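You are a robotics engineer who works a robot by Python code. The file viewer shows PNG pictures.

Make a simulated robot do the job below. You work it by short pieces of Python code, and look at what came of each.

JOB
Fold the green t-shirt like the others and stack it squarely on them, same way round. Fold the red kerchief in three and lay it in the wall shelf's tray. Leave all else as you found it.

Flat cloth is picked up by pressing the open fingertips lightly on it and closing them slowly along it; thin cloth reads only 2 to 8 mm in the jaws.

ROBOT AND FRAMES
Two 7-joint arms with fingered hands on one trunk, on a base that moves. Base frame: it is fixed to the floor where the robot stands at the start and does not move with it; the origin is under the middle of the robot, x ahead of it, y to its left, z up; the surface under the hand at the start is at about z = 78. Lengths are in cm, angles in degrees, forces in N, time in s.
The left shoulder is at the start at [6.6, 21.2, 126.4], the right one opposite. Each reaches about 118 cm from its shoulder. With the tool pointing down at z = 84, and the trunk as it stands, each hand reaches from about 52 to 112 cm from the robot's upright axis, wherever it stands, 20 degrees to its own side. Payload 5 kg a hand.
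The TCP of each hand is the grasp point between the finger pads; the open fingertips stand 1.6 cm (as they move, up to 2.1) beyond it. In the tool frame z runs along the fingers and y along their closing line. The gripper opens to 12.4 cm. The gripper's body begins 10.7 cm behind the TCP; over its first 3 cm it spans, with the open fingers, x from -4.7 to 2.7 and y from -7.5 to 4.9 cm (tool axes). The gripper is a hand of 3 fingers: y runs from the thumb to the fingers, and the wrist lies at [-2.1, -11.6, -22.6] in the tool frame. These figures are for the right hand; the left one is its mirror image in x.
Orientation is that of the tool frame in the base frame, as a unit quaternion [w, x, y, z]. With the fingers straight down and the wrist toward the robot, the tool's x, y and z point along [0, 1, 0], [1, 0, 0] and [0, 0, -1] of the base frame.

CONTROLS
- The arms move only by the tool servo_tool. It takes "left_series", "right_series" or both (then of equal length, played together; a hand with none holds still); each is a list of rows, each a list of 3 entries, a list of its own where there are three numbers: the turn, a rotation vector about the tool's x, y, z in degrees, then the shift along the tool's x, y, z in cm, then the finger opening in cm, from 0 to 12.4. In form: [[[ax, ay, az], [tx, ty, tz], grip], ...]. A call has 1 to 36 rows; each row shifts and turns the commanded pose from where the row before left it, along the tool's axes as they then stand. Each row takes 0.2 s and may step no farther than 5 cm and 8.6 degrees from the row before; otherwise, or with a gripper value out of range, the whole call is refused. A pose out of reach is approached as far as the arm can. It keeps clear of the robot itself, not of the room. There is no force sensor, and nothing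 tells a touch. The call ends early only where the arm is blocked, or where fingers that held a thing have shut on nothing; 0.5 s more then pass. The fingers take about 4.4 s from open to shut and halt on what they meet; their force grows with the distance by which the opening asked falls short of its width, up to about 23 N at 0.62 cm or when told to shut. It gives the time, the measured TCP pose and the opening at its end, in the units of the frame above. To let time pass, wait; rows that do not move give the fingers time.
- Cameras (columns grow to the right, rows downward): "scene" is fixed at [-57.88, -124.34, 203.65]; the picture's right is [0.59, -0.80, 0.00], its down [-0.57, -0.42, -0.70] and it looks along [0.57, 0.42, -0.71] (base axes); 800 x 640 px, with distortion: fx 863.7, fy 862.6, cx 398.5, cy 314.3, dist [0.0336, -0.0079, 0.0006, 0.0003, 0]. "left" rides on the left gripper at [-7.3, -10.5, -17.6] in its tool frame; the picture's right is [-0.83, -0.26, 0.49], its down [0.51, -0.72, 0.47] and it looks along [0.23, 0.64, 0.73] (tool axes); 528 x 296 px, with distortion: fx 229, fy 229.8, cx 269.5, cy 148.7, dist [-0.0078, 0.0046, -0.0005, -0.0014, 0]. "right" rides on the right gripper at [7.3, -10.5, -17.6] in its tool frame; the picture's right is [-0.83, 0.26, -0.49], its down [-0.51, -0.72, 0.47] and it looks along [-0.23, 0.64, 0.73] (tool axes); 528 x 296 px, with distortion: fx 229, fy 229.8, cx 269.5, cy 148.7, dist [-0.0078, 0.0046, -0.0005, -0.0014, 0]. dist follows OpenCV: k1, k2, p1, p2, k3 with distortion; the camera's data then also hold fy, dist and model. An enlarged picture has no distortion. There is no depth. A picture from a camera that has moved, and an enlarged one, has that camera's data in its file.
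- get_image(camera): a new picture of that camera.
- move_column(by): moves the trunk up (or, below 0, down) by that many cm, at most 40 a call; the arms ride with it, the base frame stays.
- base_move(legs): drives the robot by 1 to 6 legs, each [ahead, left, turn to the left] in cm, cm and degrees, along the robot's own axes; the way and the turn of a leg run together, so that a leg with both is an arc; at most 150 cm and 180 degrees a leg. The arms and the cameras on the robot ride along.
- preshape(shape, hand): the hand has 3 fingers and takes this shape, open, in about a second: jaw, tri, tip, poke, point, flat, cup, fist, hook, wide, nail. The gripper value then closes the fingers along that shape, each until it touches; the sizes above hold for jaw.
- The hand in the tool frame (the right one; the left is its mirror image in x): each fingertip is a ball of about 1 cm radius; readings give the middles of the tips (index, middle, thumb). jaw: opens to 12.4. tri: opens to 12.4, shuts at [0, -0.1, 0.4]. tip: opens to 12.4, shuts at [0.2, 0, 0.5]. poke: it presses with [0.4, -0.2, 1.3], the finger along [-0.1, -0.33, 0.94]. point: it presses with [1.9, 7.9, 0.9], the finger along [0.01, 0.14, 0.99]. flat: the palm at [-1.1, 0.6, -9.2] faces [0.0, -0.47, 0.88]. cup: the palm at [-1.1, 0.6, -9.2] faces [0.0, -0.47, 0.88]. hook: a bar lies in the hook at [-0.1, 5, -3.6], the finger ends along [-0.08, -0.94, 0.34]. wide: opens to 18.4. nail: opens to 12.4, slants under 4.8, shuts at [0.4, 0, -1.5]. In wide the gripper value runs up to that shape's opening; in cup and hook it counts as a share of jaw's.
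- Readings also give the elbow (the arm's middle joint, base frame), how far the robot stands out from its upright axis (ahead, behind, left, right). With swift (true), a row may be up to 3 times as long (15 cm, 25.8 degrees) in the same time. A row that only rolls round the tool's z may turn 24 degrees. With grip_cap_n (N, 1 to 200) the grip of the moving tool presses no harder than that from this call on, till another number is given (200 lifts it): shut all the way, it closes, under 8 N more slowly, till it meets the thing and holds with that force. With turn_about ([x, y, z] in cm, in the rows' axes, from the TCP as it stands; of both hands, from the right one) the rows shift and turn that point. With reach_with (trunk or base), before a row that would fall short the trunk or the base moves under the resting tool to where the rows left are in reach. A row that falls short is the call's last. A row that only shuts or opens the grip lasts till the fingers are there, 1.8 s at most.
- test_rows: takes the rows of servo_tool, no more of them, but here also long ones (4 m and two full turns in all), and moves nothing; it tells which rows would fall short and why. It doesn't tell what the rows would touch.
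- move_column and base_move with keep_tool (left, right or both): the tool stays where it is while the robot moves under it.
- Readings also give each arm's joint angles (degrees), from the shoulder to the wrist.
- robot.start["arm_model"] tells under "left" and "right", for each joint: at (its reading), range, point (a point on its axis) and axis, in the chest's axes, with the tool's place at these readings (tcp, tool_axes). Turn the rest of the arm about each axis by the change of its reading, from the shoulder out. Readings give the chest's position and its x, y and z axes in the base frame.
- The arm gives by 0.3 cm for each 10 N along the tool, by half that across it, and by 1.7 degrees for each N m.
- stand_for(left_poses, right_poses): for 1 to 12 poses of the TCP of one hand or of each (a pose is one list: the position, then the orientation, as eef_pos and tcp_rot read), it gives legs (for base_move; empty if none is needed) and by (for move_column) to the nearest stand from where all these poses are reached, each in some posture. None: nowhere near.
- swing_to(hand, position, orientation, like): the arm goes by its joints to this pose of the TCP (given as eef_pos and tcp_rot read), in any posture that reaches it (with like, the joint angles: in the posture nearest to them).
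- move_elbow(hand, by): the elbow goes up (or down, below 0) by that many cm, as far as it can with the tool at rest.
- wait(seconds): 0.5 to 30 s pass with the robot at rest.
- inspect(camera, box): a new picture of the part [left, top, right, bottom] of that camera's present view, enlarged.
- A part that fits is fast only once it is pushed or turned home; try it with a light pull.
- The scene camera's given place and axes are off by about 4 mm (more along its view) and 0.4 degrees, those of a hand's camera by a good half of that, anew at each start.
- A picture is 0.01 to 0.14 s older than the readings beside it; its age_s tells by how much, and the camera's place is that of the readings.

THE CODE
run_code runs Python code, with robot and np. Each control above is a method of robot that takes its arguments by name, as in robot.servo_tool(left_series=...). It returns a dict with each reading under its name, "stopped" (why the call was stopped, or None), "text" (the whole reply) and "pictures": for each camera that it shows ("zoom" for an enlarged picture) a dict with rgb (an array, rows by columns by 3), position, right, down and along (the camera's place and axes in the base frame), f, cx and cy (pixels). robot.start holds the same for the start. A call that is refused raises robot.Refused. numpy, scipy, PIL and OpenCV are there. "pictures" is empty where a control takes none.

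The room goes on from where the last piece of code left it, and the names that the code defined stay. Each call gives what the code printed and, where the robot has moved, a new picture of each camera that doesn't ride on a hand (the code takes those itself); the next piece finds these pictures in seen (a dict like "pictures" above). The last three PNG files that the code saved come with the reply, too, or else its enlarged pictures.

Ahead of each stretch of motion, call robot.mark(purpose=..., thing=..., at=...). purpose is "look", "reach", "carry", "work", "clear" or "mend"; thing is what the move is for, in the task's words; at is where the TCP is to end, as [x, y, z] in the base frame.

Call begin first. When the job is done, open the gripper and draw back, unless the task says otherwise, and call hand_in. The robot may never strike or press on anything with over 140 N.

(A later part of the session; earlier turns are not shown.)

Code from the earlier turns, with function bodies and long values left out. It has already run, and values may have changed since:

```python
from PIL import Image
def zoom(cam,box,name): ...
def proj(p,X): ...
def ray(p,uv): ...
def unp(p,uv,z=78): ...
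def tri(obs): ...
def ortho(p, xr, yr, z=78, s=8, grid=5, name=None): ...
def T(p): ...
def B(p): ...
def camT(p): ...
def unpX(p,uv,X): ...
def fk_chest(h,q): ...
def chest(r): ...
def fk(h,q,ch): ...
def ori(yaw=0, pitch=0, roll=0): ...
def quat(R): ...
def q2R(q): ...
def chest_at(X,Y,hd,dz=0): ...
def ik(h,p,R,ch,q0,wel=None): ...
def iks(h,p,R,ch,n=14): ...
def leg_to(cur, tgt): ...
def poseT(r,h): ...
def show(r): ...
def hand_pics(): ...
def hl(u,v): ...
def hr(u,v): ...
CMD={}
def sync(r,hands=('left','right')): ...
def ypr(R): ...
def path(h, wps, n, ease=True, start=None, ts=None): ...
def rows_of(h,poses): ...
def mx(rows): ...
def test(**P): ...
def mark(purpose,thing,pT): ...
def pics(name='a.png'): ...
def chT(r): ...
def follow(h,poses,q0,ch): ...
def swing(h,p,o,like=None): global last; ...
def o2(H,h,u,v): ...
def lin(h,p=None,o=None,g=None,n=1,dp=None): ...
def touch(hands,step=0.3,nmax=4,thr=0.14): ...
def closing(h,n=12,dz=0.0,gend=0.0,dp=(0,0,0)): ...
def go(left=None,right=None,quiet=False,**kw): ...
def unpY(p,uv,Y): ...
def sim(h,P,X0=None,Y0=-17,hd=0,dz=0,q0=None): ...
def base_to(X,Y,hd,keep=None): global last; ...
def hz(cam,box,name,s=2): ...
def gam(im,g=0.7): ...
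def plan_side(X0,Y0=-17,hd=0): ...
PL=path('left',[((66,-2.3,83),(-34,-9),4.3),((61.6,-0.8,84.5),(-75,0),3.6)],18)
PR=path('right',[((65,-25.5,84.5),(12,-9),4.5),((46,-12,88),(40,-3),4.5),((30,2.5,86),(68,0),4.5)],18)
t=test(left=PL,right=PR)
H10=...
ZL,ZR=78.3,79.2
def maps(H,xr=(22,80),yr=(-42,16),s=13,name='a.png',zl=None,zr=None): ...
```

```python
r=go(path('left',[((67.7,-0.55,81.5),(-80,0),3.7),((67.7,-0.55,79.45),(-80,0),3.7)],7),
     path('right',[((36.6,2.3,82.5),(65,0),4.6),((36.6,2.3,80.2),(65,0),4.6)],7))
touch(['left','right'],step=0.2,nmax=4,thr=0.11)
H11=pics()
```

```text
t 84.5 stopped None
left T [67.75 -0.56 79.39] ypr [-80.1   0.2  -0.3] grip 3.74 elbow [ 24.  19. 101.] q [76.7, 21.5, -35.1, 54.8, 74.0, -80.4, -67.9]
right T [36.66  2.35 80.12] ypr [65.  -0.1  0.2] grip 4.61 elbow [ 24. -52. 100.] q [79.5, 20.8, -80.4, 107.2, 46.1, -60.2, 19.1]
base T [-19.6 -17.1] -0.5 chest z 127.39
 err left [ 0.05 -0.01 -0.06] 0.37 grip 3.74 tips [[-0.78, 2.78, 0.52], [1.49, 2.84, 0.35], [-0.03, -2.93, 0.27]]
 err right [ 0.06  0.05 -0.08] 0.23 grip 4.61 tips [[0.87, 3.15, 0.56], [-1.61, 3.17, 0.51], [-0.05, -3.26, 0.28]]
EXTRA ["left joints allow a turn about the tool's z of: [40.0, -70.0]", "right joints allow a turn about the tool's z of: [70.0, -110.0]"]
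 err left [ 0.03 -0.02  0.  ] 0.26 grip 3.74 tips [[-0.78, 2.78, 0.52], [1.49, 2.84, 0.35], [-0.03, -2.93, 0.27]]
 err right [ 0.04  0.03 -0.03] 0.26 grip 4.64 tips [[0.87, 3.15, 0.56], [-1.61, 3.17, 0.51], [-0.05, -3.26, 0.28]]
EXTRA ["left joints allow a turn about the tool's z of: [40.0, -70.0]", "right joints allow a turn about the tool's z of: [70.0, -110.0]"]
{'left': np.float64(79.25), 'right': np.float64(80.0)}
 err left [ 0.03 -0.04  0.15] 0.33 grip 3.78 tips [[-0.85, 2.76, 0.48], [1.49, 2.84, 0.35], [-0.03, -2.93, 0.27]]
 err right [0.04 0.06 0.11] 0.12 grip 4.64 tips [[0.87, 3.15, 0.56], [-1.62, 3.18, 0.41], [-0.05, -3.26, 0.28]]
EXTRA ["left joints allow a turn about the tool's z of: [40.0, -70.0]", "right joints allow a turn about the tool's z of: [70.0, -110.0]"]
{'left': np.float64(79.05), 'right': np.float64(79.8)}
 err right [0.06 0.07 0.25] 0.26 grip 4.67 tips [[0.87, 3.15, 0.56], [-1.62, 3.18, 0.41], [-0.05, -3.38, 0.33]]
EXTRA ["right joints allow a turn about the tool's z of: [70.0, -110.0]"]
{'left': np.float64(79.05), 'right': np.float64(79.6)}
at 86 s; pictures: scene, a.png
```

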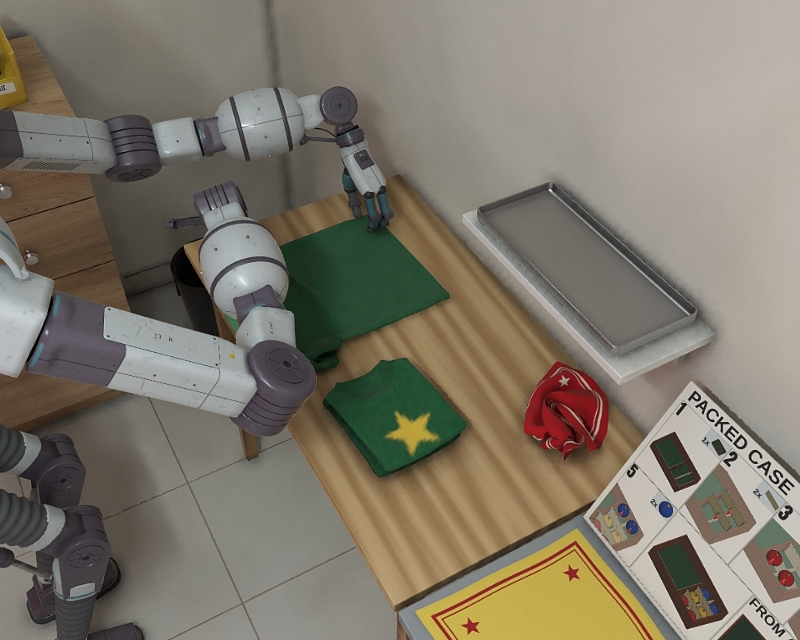

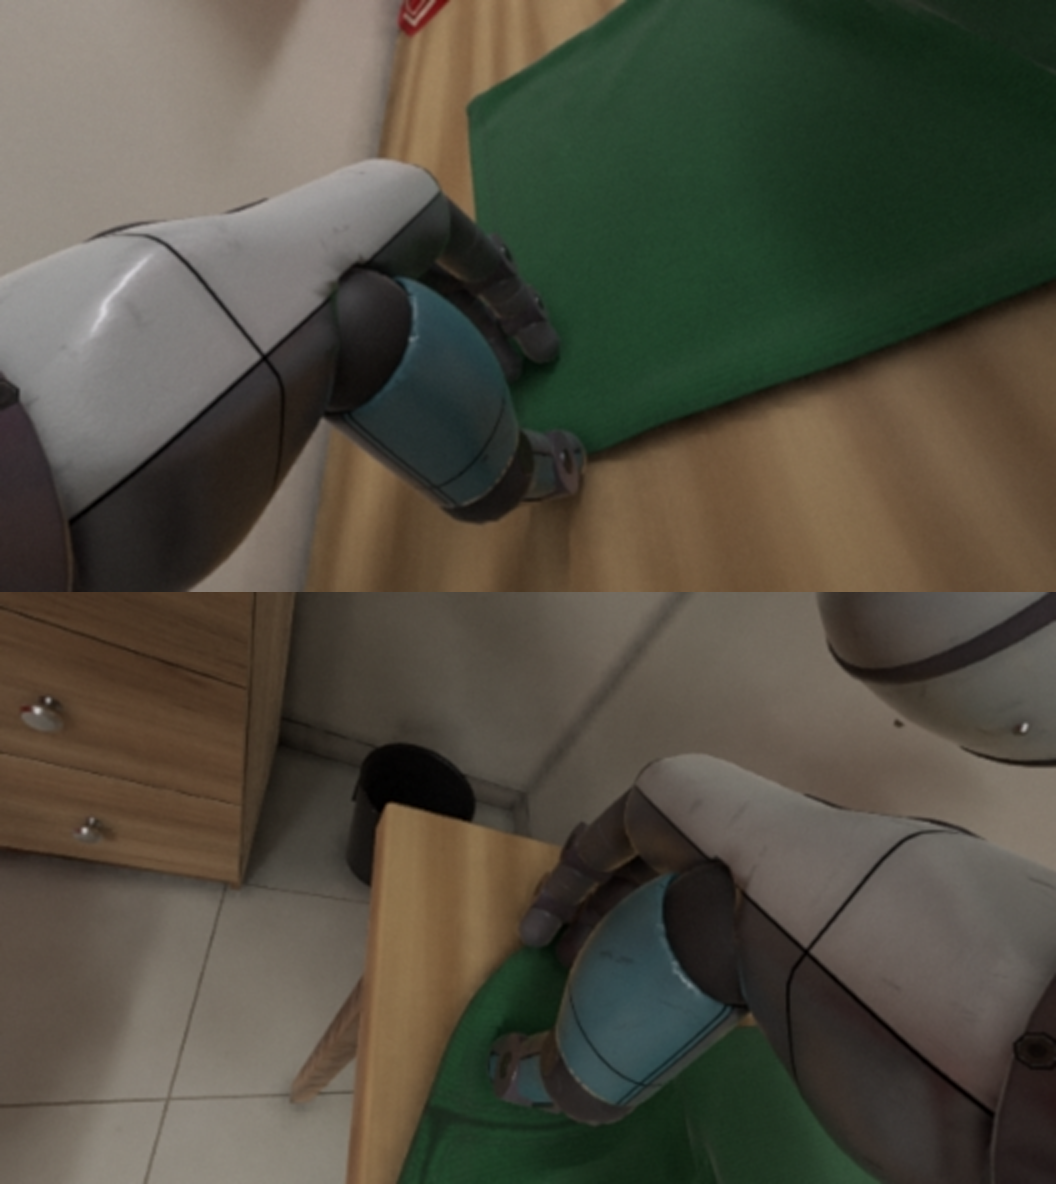

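```python
def pinch_path(h,inner,z,n=10,dpitch=2,frac=1.0,gend=0.0):
    c=CMD[h]; o=ypr(c['R']); yd=np.array([np.cos(np.radians(o[0])),np.sin(np.radians(o[0])),0])
    s={'fingers':1,'thumb':-1,'none':0}[inner]; out=[]
    for i in range(1,n+1):
        g=c['g']+(gend-c['g'])*i/n; k=min(1,i/2)
        p=c['p']+s*frac*yd*(c['g']-g)/2; p[2]=c['p'][2]+(z-c['p'][2])*k
        out.append(dict(p=p,R=ori(o[0],o[1]+dpitch*k,o[2]),g=g))
    return out+[dict(out[-1])]*2
mark('work','green t-shirt left side',(36,-12,82))
r=go(pinch_path('left','fingers',79.03,10),pinch_path('right','thumb',79.68,10))
H11=pics()
zoom('scene',[330,180,420,252],'b.png');
```

```text
t 88.9 stopped None
left T [68.04 -2.28 79.08] ypr [-80.    1.8   0. ] grip 0.78 elbow [ 24.  18. 101.] q [76.3, 20.2, -34.5, 53.9, 74.4, -79.1, -68.6]
right T [35.71  0.21 79.67] ypr [65.   2.1  0.1] grip 0.8 elbow [ 23. -55. 100.] q [78.0, 24.5, -80.6, 110.4, 44.4, -57.4, 19.4]
base T [-19.6 -17.1] -0.5 chest z 127.46
 err left [0.02 0.09 0.05] 0.16 grip 0.78 tips [[-0.73, 1.2, 0.35], [1.57, 0.99, 0.35], [-0.21, -0.7, 0.07]]
 err right [ 0.08 -0.   -0.01] 0.13 grip 0.8 tips [[0.75, 1.27, 0.4], [-1.54, 1.1, 0.28], [0.11, -0.69, 0.15]]
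EXTRA ["left joints allow a turn about the tool's z of: [40.0, -80.0]", "right joints allow a turn about the tool's z of: [80.0, -120.0]"]
at 89 s; pictures: scene, a.png, b.png
```

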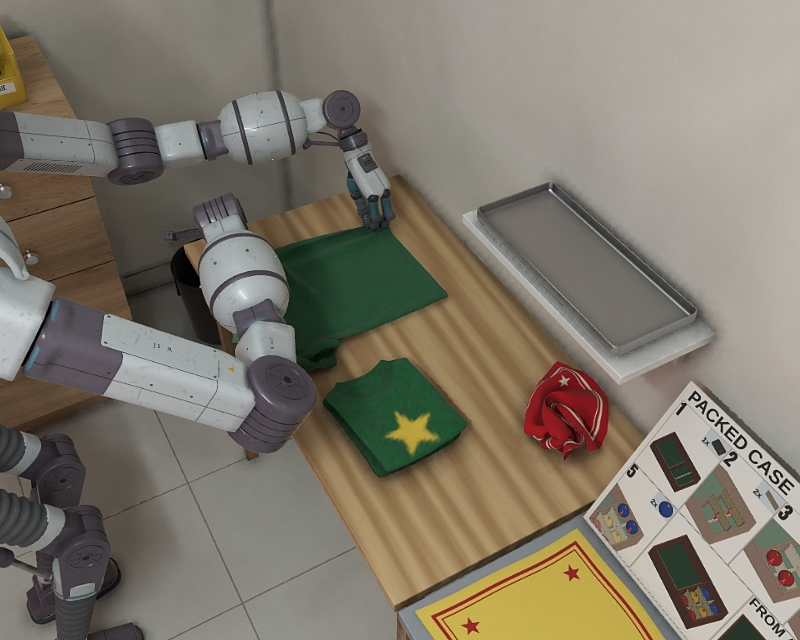

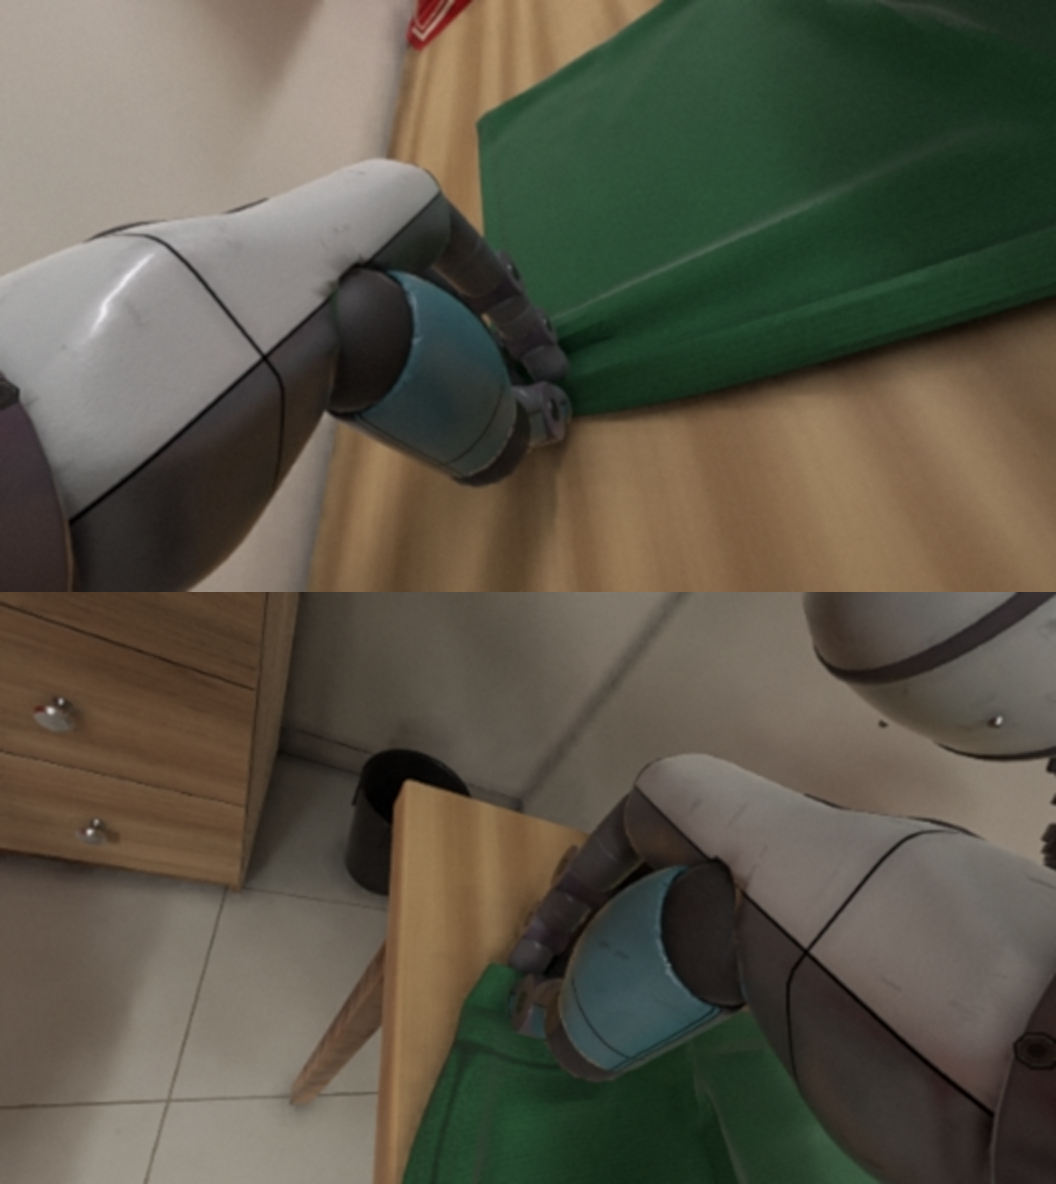

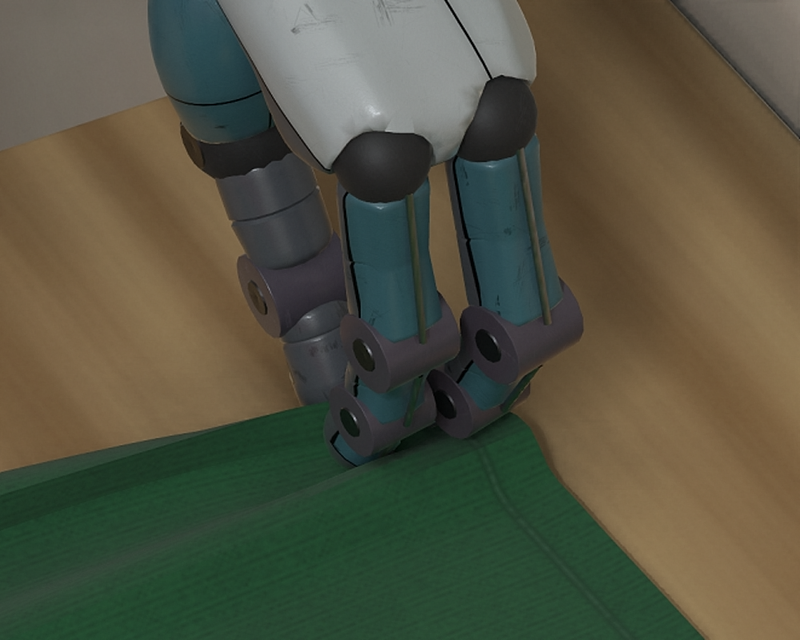

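```python
PL=path('left',[((68,-3.2,81.4),(-80,-2),0),((68,-5.4,82.8),(-80,-12),0),((68.1,-7.4,82.0),(-80,-22),0),((68.1,-8.4,80.9),(-80,-28),0)],16,ts=[.25,.5,.78,1])
PR=path('right',[((35.9,-1.8,84.2),(66,5),0),((36.1,-6.5,87.2),(68,14),0),((36.3,-11,85.0),(70,23),0),((36.4,-13.2,82.4),(70,28),0)],16,ts=[.25,.5,.78,1])
t=test(left=PL,right=PR)
r=go(PL,PR)
H12=pics()
zq=camT(zoom('scene',[190,190,460,406],'b.png'))
maps(H12,name='c.png')
```

```text
{'left_series': (16, (np.float64(0.94), np.float64(3.55))), 'right_series': (16, (np.float64(2.0), np.float64(3.32)))}
every row is in reach
left fingertips at the last pose, as now bent (base frame): [[57.7, -36.3, 79.9], [60.1, -36.8, 80.0], [58.7, -35.0, 81.0]]
right fingertips at the last pose, as now bent (base frame): [[28.2, -25.5, 82.6], [29.7, -27.2, 82.6], [27.4, -27.3, 81.9]]
t 92.6 stopped None
left T [68.13 -8.37 80.83] ypr [-79.9 -28.1  -0.1] grip 0.27 elbow [ 30.  10. 106.] q [86.7, 10.5, -51.1, 48.8, 54.9, -88.0, -52.3]
right T [ 36.57 -13.19  82.31] ypr [69.9 28.1 -0. ] grip 0.42 elbow [ 12. -73. 104.] q [72.8, 49.4, -79.7, 117.5, 63.0, -17.8, -8.0]
base T [-19.6 -17.1] -0.5 chest z 127.32
 err left [ 0.03  0.03 -0.07] 0.19 grip 0.27 tips [[-0.7, 1.05, 0.55], [1.61, 0.7, 0.35], [-0.05, -0.92, 0.22]]
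 err right [ 0.17  0.01 -0.09] 0.16 grip 0.42 tips [[0.83, 1.21, 0.5], [-1.44, 0.87, 0.45], [0.12, -0.56, 0.11]]
EXTRA ["left joints allow a turn about the tool's z of: [20.0, -160.0]", "right joints allow a turn about the tool's z of: [150.0, 0.0]"]
at 93 s; pictures: scene, a.png, b.png, c.png
```

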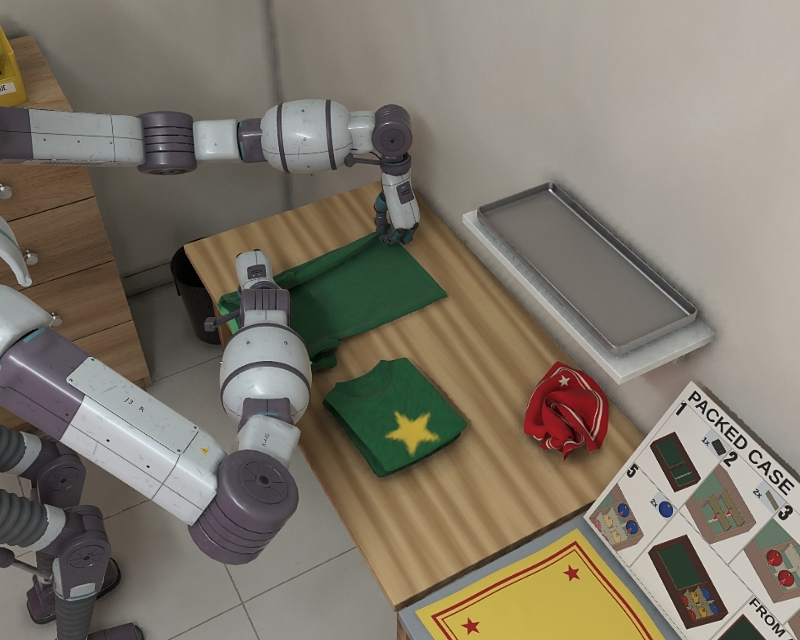

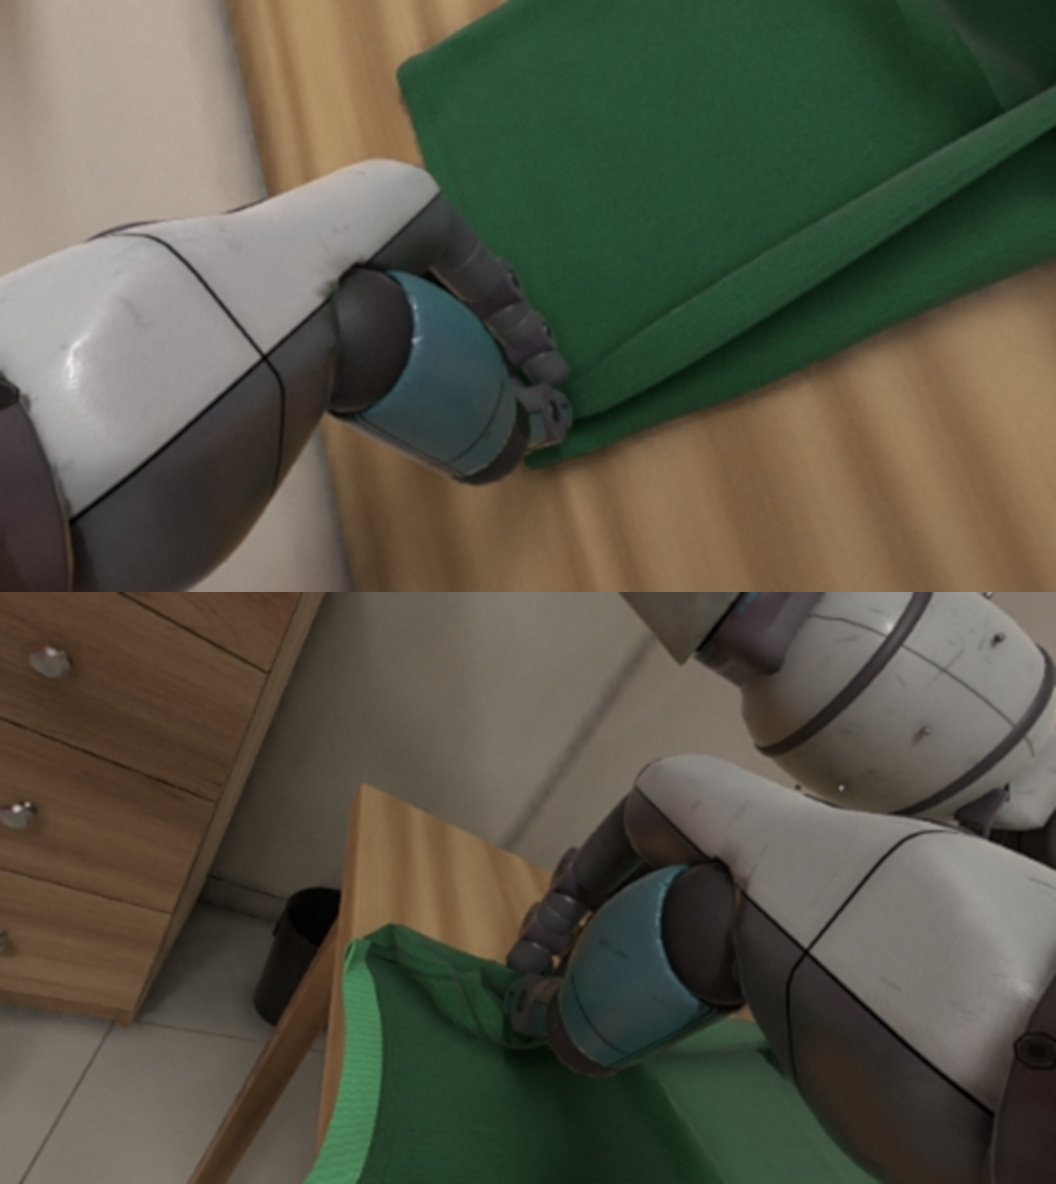

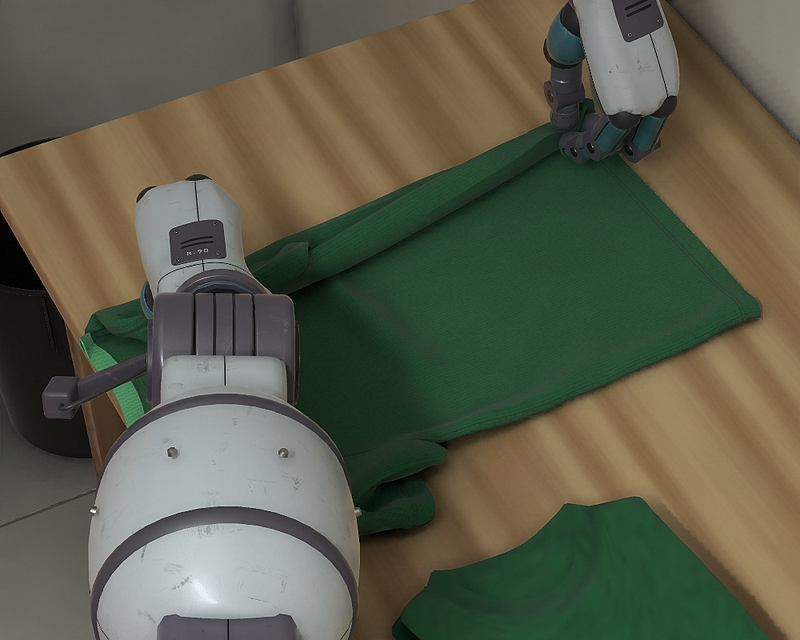

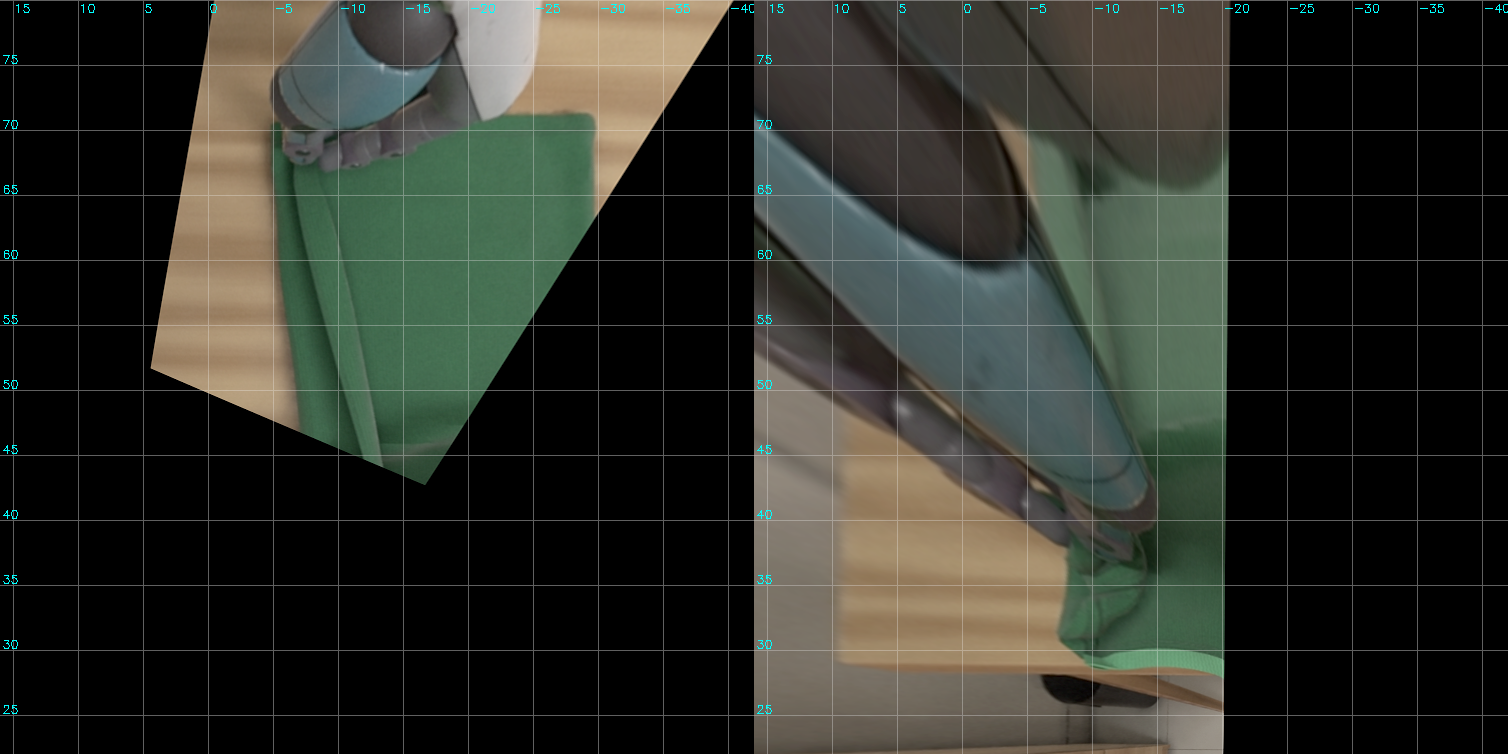

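```python
im=ortho(zq,(22,78),(-42,16),z=79.2,s=17)
Image.fromarray(gam(im)).save('a.png')
hz('right',[150,130,330,290],'b.png')
zoom('scene',[340,195,430,267],'c.png');
```

```text
at 93 s; pictures: a.png, b.png, c.png
```

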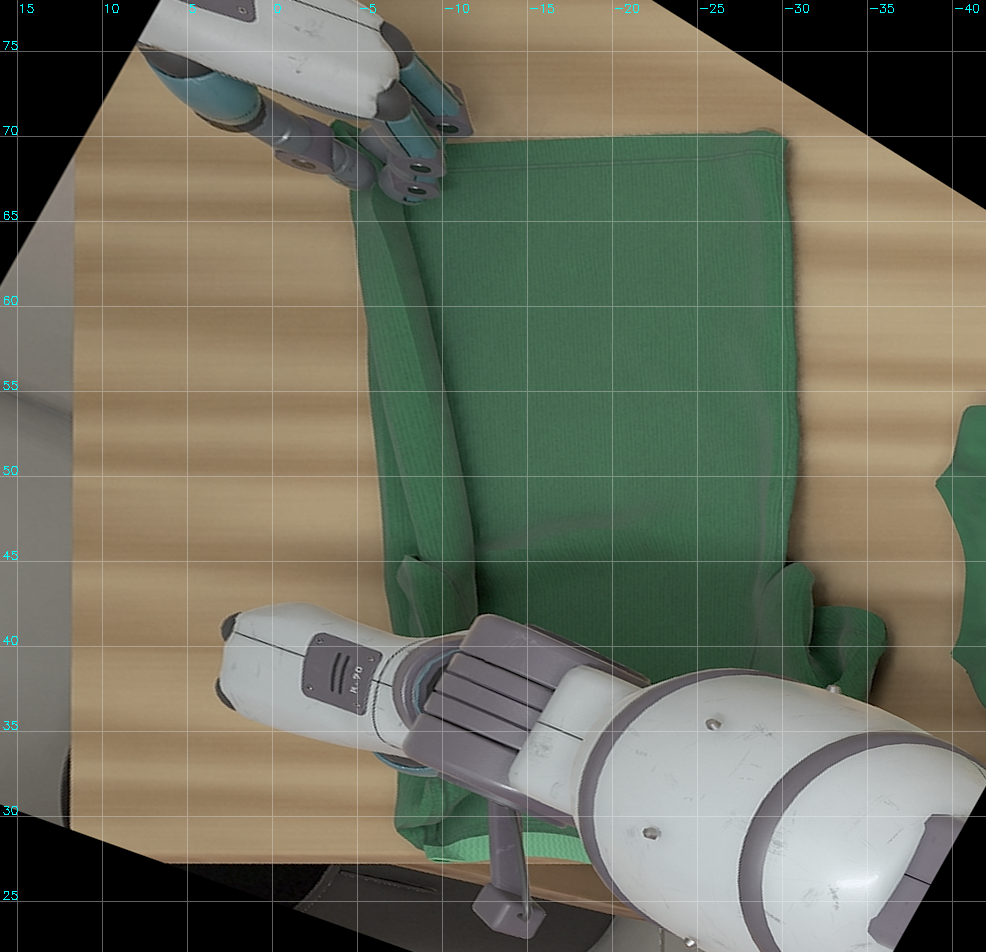

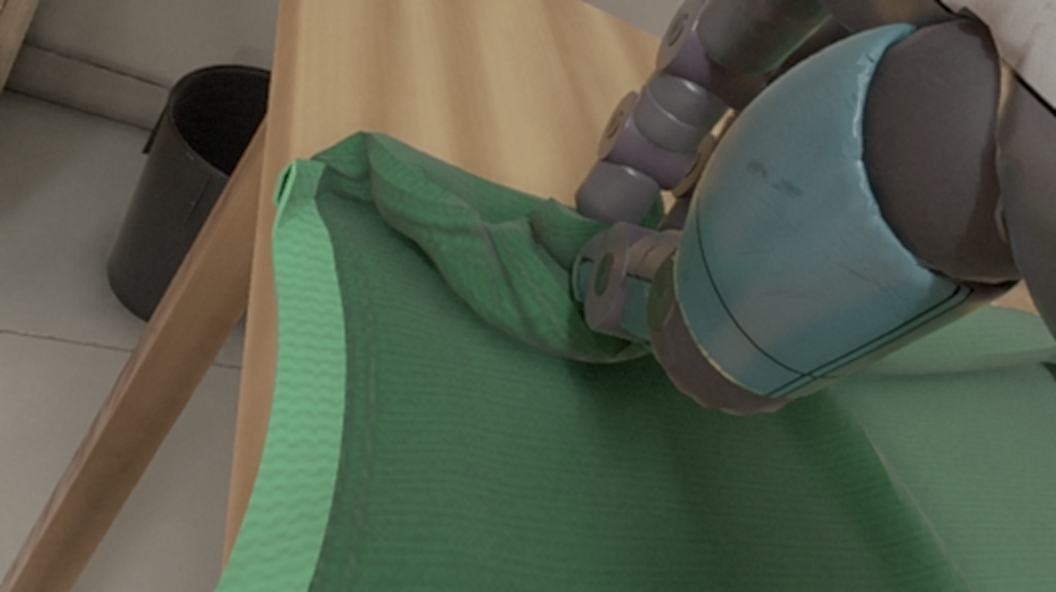

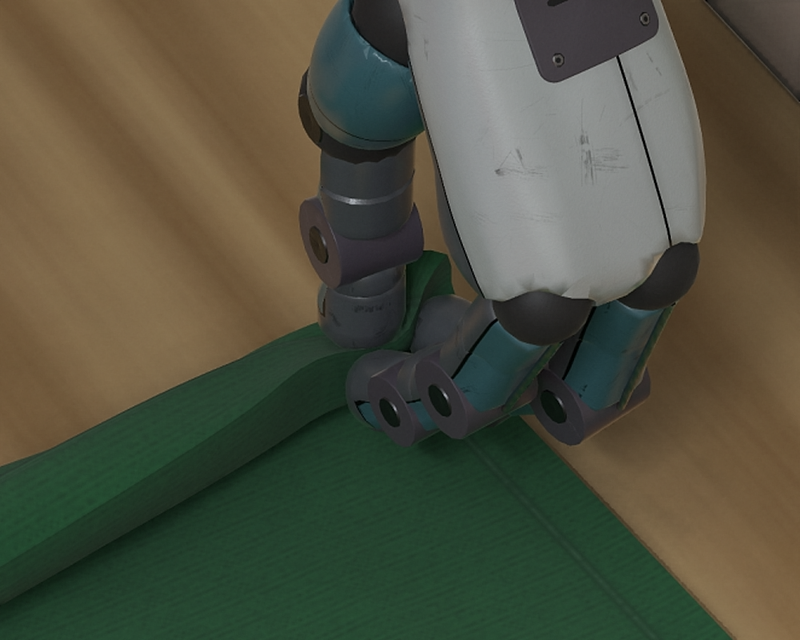

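```python
PL=path('left',[((68.2,-8.2,80.5),(-80,-22),0),((68.4,-9.3,80.7),(-80,-8),3.6)],10,ts=[.4,1],ease=False)
PR=path('right',[((36.4,-11.7,81.5),(70,22),0),((36.0,-12.8,81.9),(72,8),4.0)],10,ts=[.4,1],ease=False)
r=go(PL,PR)
H13=pics()
zq=camT(zoom('scene',[190,190,460,406],'b.png'))
```

```text
t 95.2 stopped None
left T [68.51 -9.2  80.64] ypr [-79.9  -8.1  -0.2] grip 3.47 elbow [ 27.  14. 103.] q [81.1, 15.0, -42.0, 53.7, 66.5, -80.4, -58.6]
right T [ 36.12 -12.8   81.84] ypr [72.   7.9  0.1] grip 3.65 elbow [ 17. -68. 105.] q [79.6, 42.8, -80.2, 117.5, 60.3, -43.7, 0.7]
base T [-19.6 -17.1] -0.5 chest z 127.42
 err left [ 0.11  0.1  -0.06] 0.25 grip 3.47 tips [[-0.77, 2.66, 0.45], [1.62, 2.69, 0.49], [-0.06, -2.86, 0.27]]
 err right [ 0.12 -0.   -0.06] 0.13 grip 3.65 tips [[0.71, 2.86, 0.48], [-1.59, 2.9, 0.54], [0.01, -3.03, 0.38]]
EXTRA ["left joints allow a turn about the tool's z of: [30.0, -140.0]", "right joints allow a turn about the tool's z of: [100.0, -190.0]"]
at 95 s; pictures: scene, a.png, b.png
```

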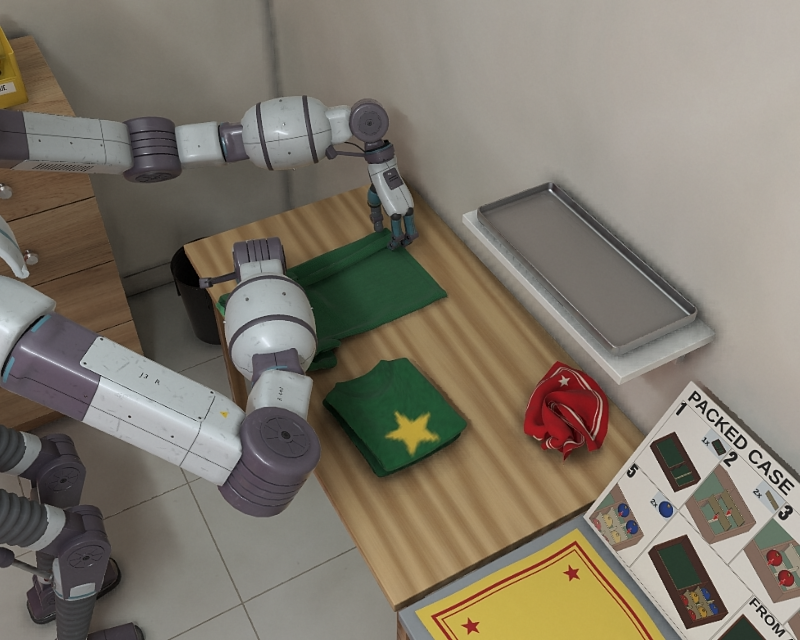

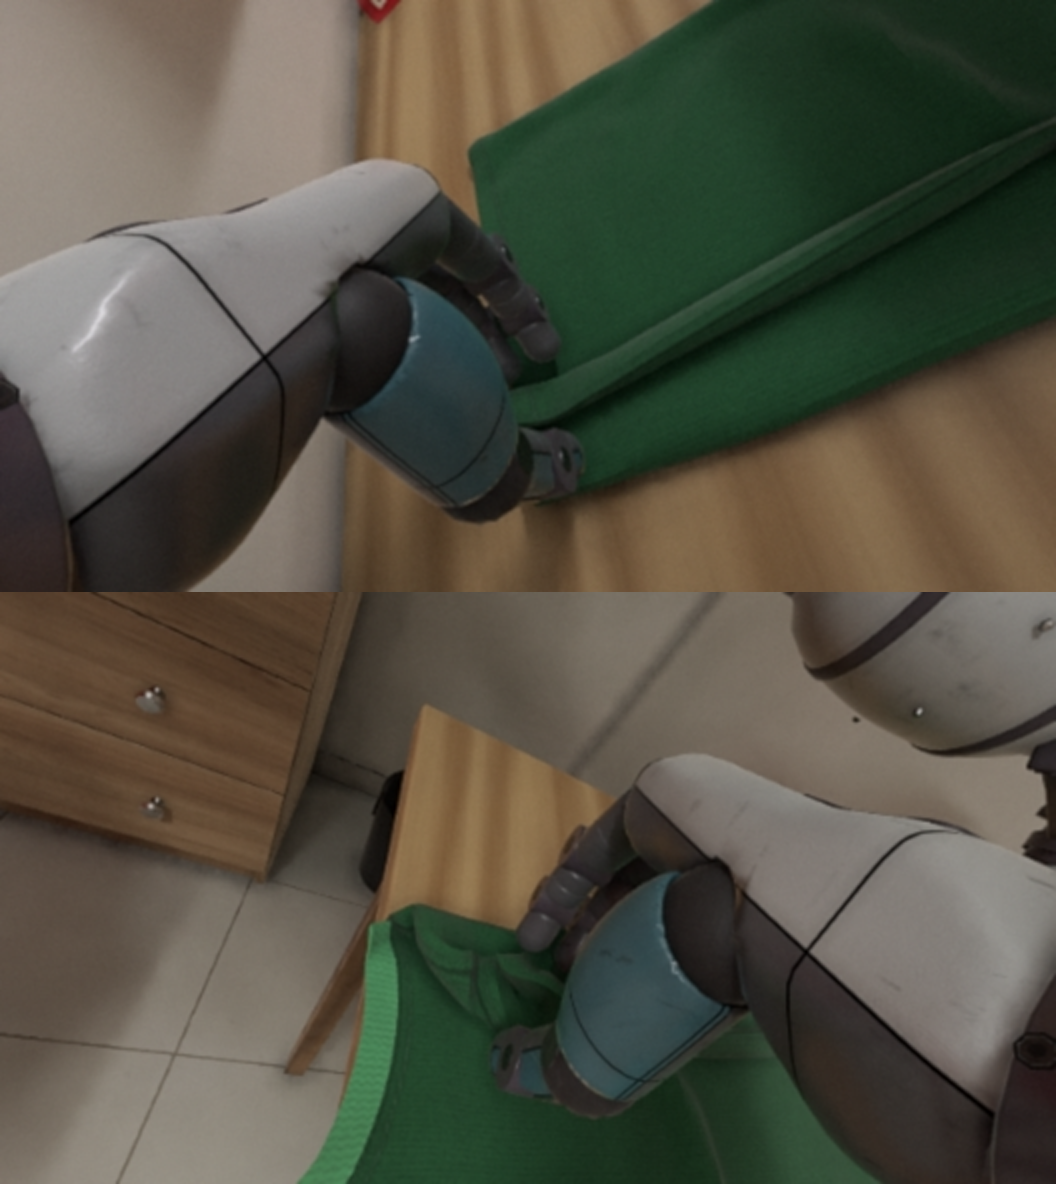

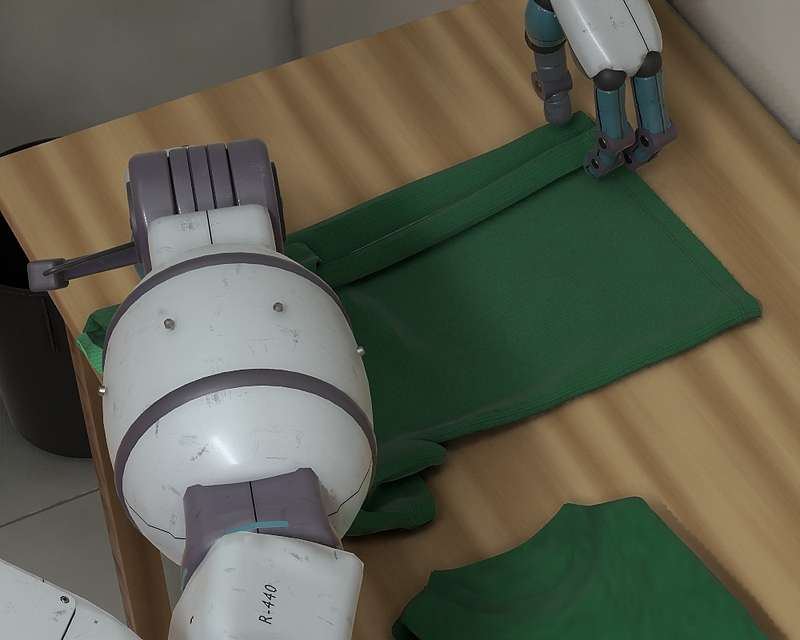

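```python
mark('work','green t-shirt left side',(36,-22,86))
PL=path('left',[((68.3,-10.3,80.35),(-80,-2),3.6),((68.3,-16.5,80.3),(-80,0),3.6),((68.5,-21,84),(-80,0),3.6)],12,ts=[.2,.7,1])
PR=path('right',[((36.2,-14,81.6),(74,2),4.0),((36.4,-21,81.5),(78,0),4.2),((36.5,-26,87),(82,0),4.5)],12,ts=[.2,.7,1])
t=test(left=PL,right=PR)
r=go(PL,PR)
H14=pics()
zq=camT(zoom('scene',[190,190,460,406],'b.png'))
maps(H14,name='c.png')
```

```text
{'left_series': (12, (np.float64(1.67), np.float64(2.33))), 'right_series': (12, (np.float64(2.17), np.float64(2.42)))}
every row is in reach
left fingertips at the last pose, as now bent (base frame): [[52.4, -49.8, 83.4], [54.7, -50.5, 83.4], [54.6, -44.6, 83.6]]
right fingertips at the last pose, as now bent (base frame): [[23.5, -35.8, 86.4], [25.6, -37.1, 86.4], [21.0, -41.3, 86.5]]
t 98.3 stopped None
left T [ 68.56 -20.98  83.76] ypr [-79.8  -0.4  -0.2] grip 3.54 elbow [ 28.   8. 102.] q [81.5, 8.2, -40.2, 53.9, 66.8, -77.0, -54.7]
right T [ 36.58 -26.01  86.93] ypr [82.1 -0.1 -0. ] grip 4.42 elbow [ 14. -75. 113.] q [88.4, 54.5, -80.3, 118.6, 85.3, -52.1, -24.5]
base T [-19.6 -17.1] -0.5 chest z 127.29
 err left [ 0.06  0.02 -0.24] 0.5 grip 3.54 tips [[-0.77, 2.66, 0.45], [1.64, 2.77, 0.48], [0.05, -2.91, 0.28]]
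 err right [ 0.08 -0.01 -0.07] 0.18 grip 4.42 tips [[0.73, 3.11, 0.53], [-1.59, 3.36, 0.5], [-0.06, -3.28, 0.42]]
EXTRA ["left joints allow a turn about the tool's z of: [30.0, -180.0]", "right joints allow a turn about the tool's z of: [160.0, -170.0]"]
at 98 s; pictures: scene, a.png, b.png, c.png
```

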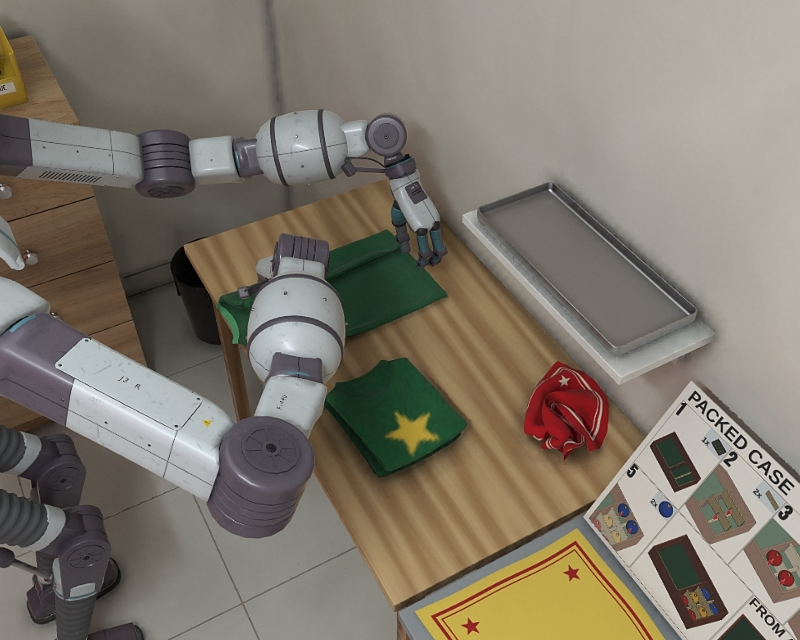

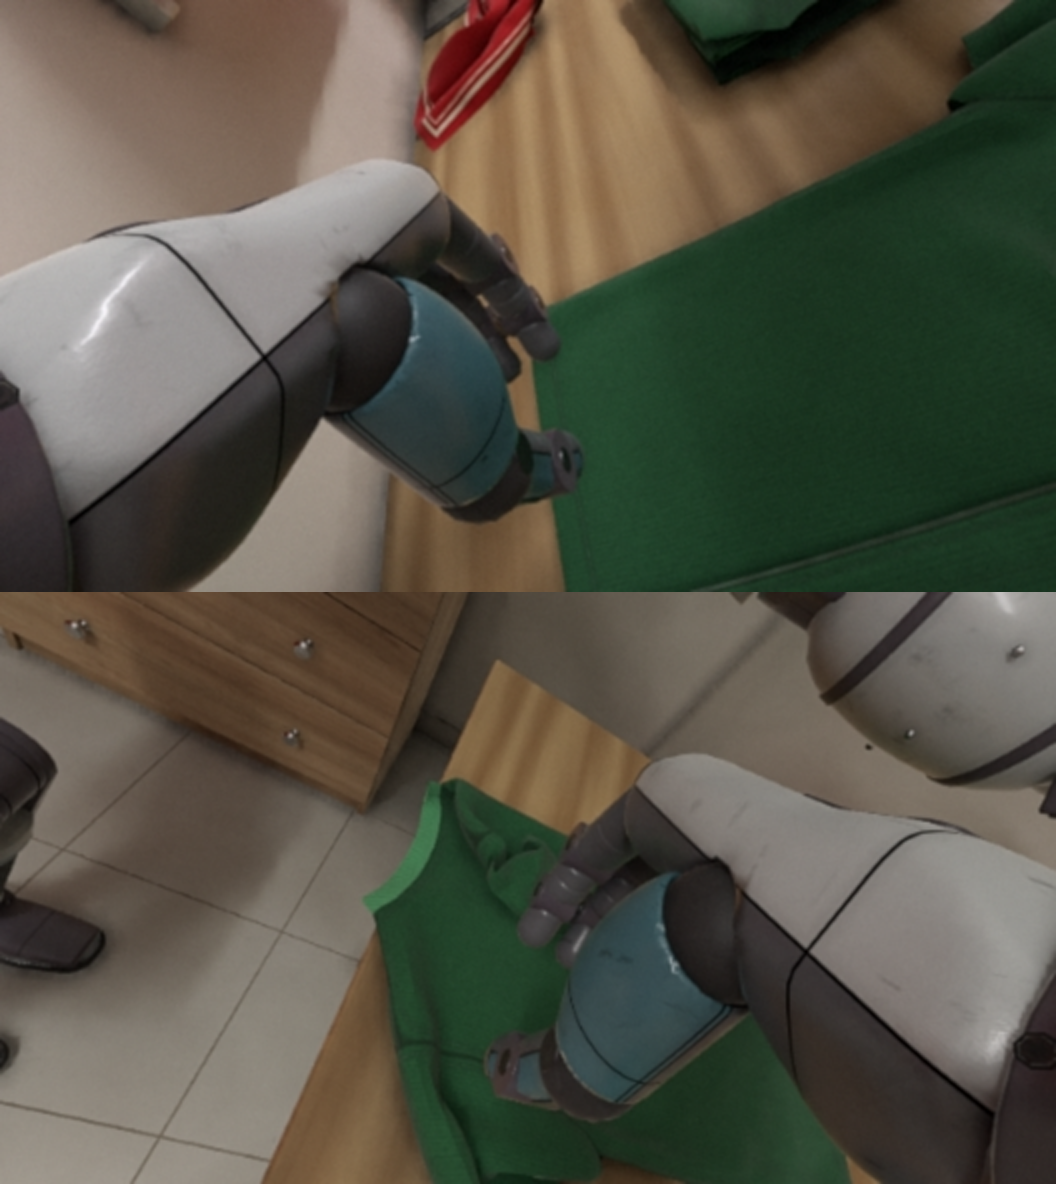

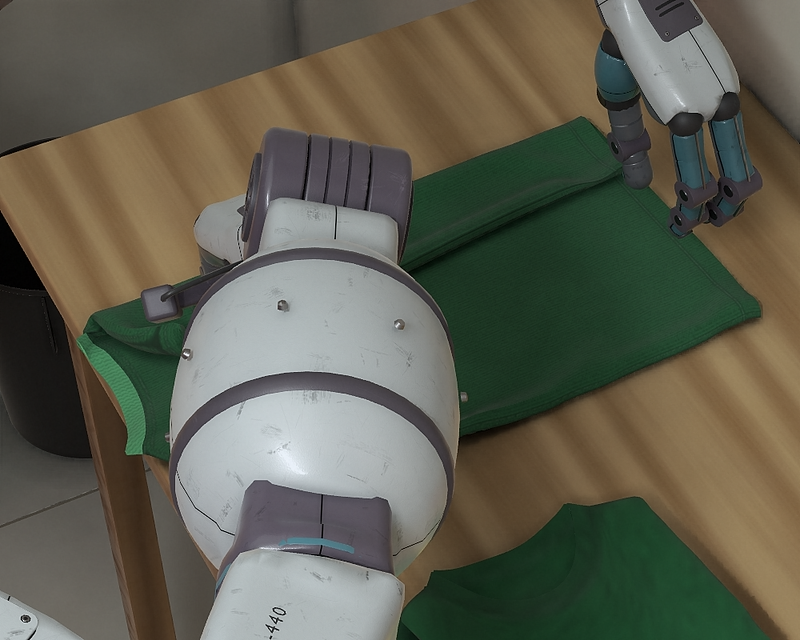

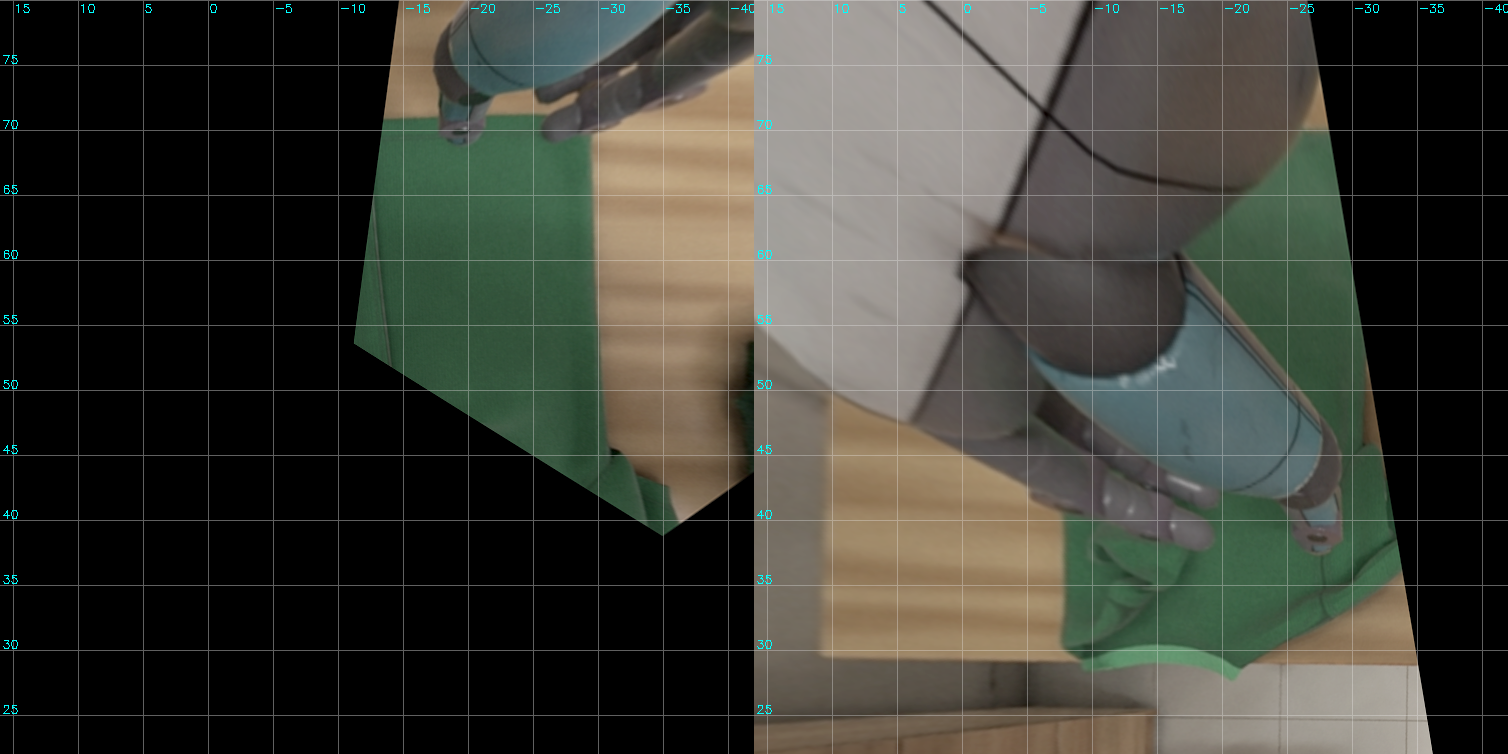

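```python
mark('reach','green t-shirt right side',(39.8,-33.7,83))
PL=path('left',[((68.7,-25.8,83.5),(-80,1),3.6),((68.6,-26.4,81.2),(-80,2),3.6)],16)
PR=path('right',[((38.5,-31.5,87.5),(30,0),4.0),((39.8,-33.7,83.5),(-8,2),3.8)],16)
t=test(left=PL,right=PR)
r=go(PL,PR)
H15=pics()
zq=camT(zoom('scene',[250,270,400,390],'b.png'))
maps(H15,name='c.png')
```

```text
{'left_series': (16, (np.float64(0.6), np.float64(0.2))), 'right_series': (16, (np.float64(0.84), np.float64(7.36)))}
every row is in reach
left fingertips at the last pose, as now bent (base frame): [[50.3, -54.7, 80.7], [52.6, -55.4, 80.7], [52.4, -49.5, 80.7]]
right fingertips at the last pose, as now bent (base frame): [[25.6, -48.1, 83.0], [24.4, -50.2, 83.0], [19.7, -45.3, 82.9]]
t 102.0 stopped None
left T [ 68.67 -26.46  81.07] ypr [-79.8   1.7  -0.1] grip 3.54 elbow [ 28.   4. 102.] q [81.1, 3.3, -40.2, 48.3, 66.0, -72.3, -56.7]
right T [ 39.94 -33.64  83.45] ypr [-8.1  1.9 -0. ] grip 3.89 elbow [ 10. -75. 106.] q [73.0, 53.5, -73.2, 129.2, 21.8, -84.3, 81.0]
base T [-19.6 -17.1] -0.5 chest z 127.4
 err left [ 0.07 -0.06 -0.13] 0.33 grip 3.54 tips [[-0.77, 2.66, 0.45], [1.64, 2.77, 0.48], [0.05, -2.91, 0.28]]
 err right [ 0.14  0.06 -0.05] 0.08 grip 3.89 tips [[0.85, 2.92, 0.47], [-1.58, 2.92, 0.54], [0.03, -3.05, 0.37]]
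EXTRA ["left joints allow a turn about the tool's z of: [20.0, -160.0]", "right joints allow a turn about the tool's z of: [80.0, -250.0]"]
at 102 s; pictures: scene, a.png, b.png, c.png
```

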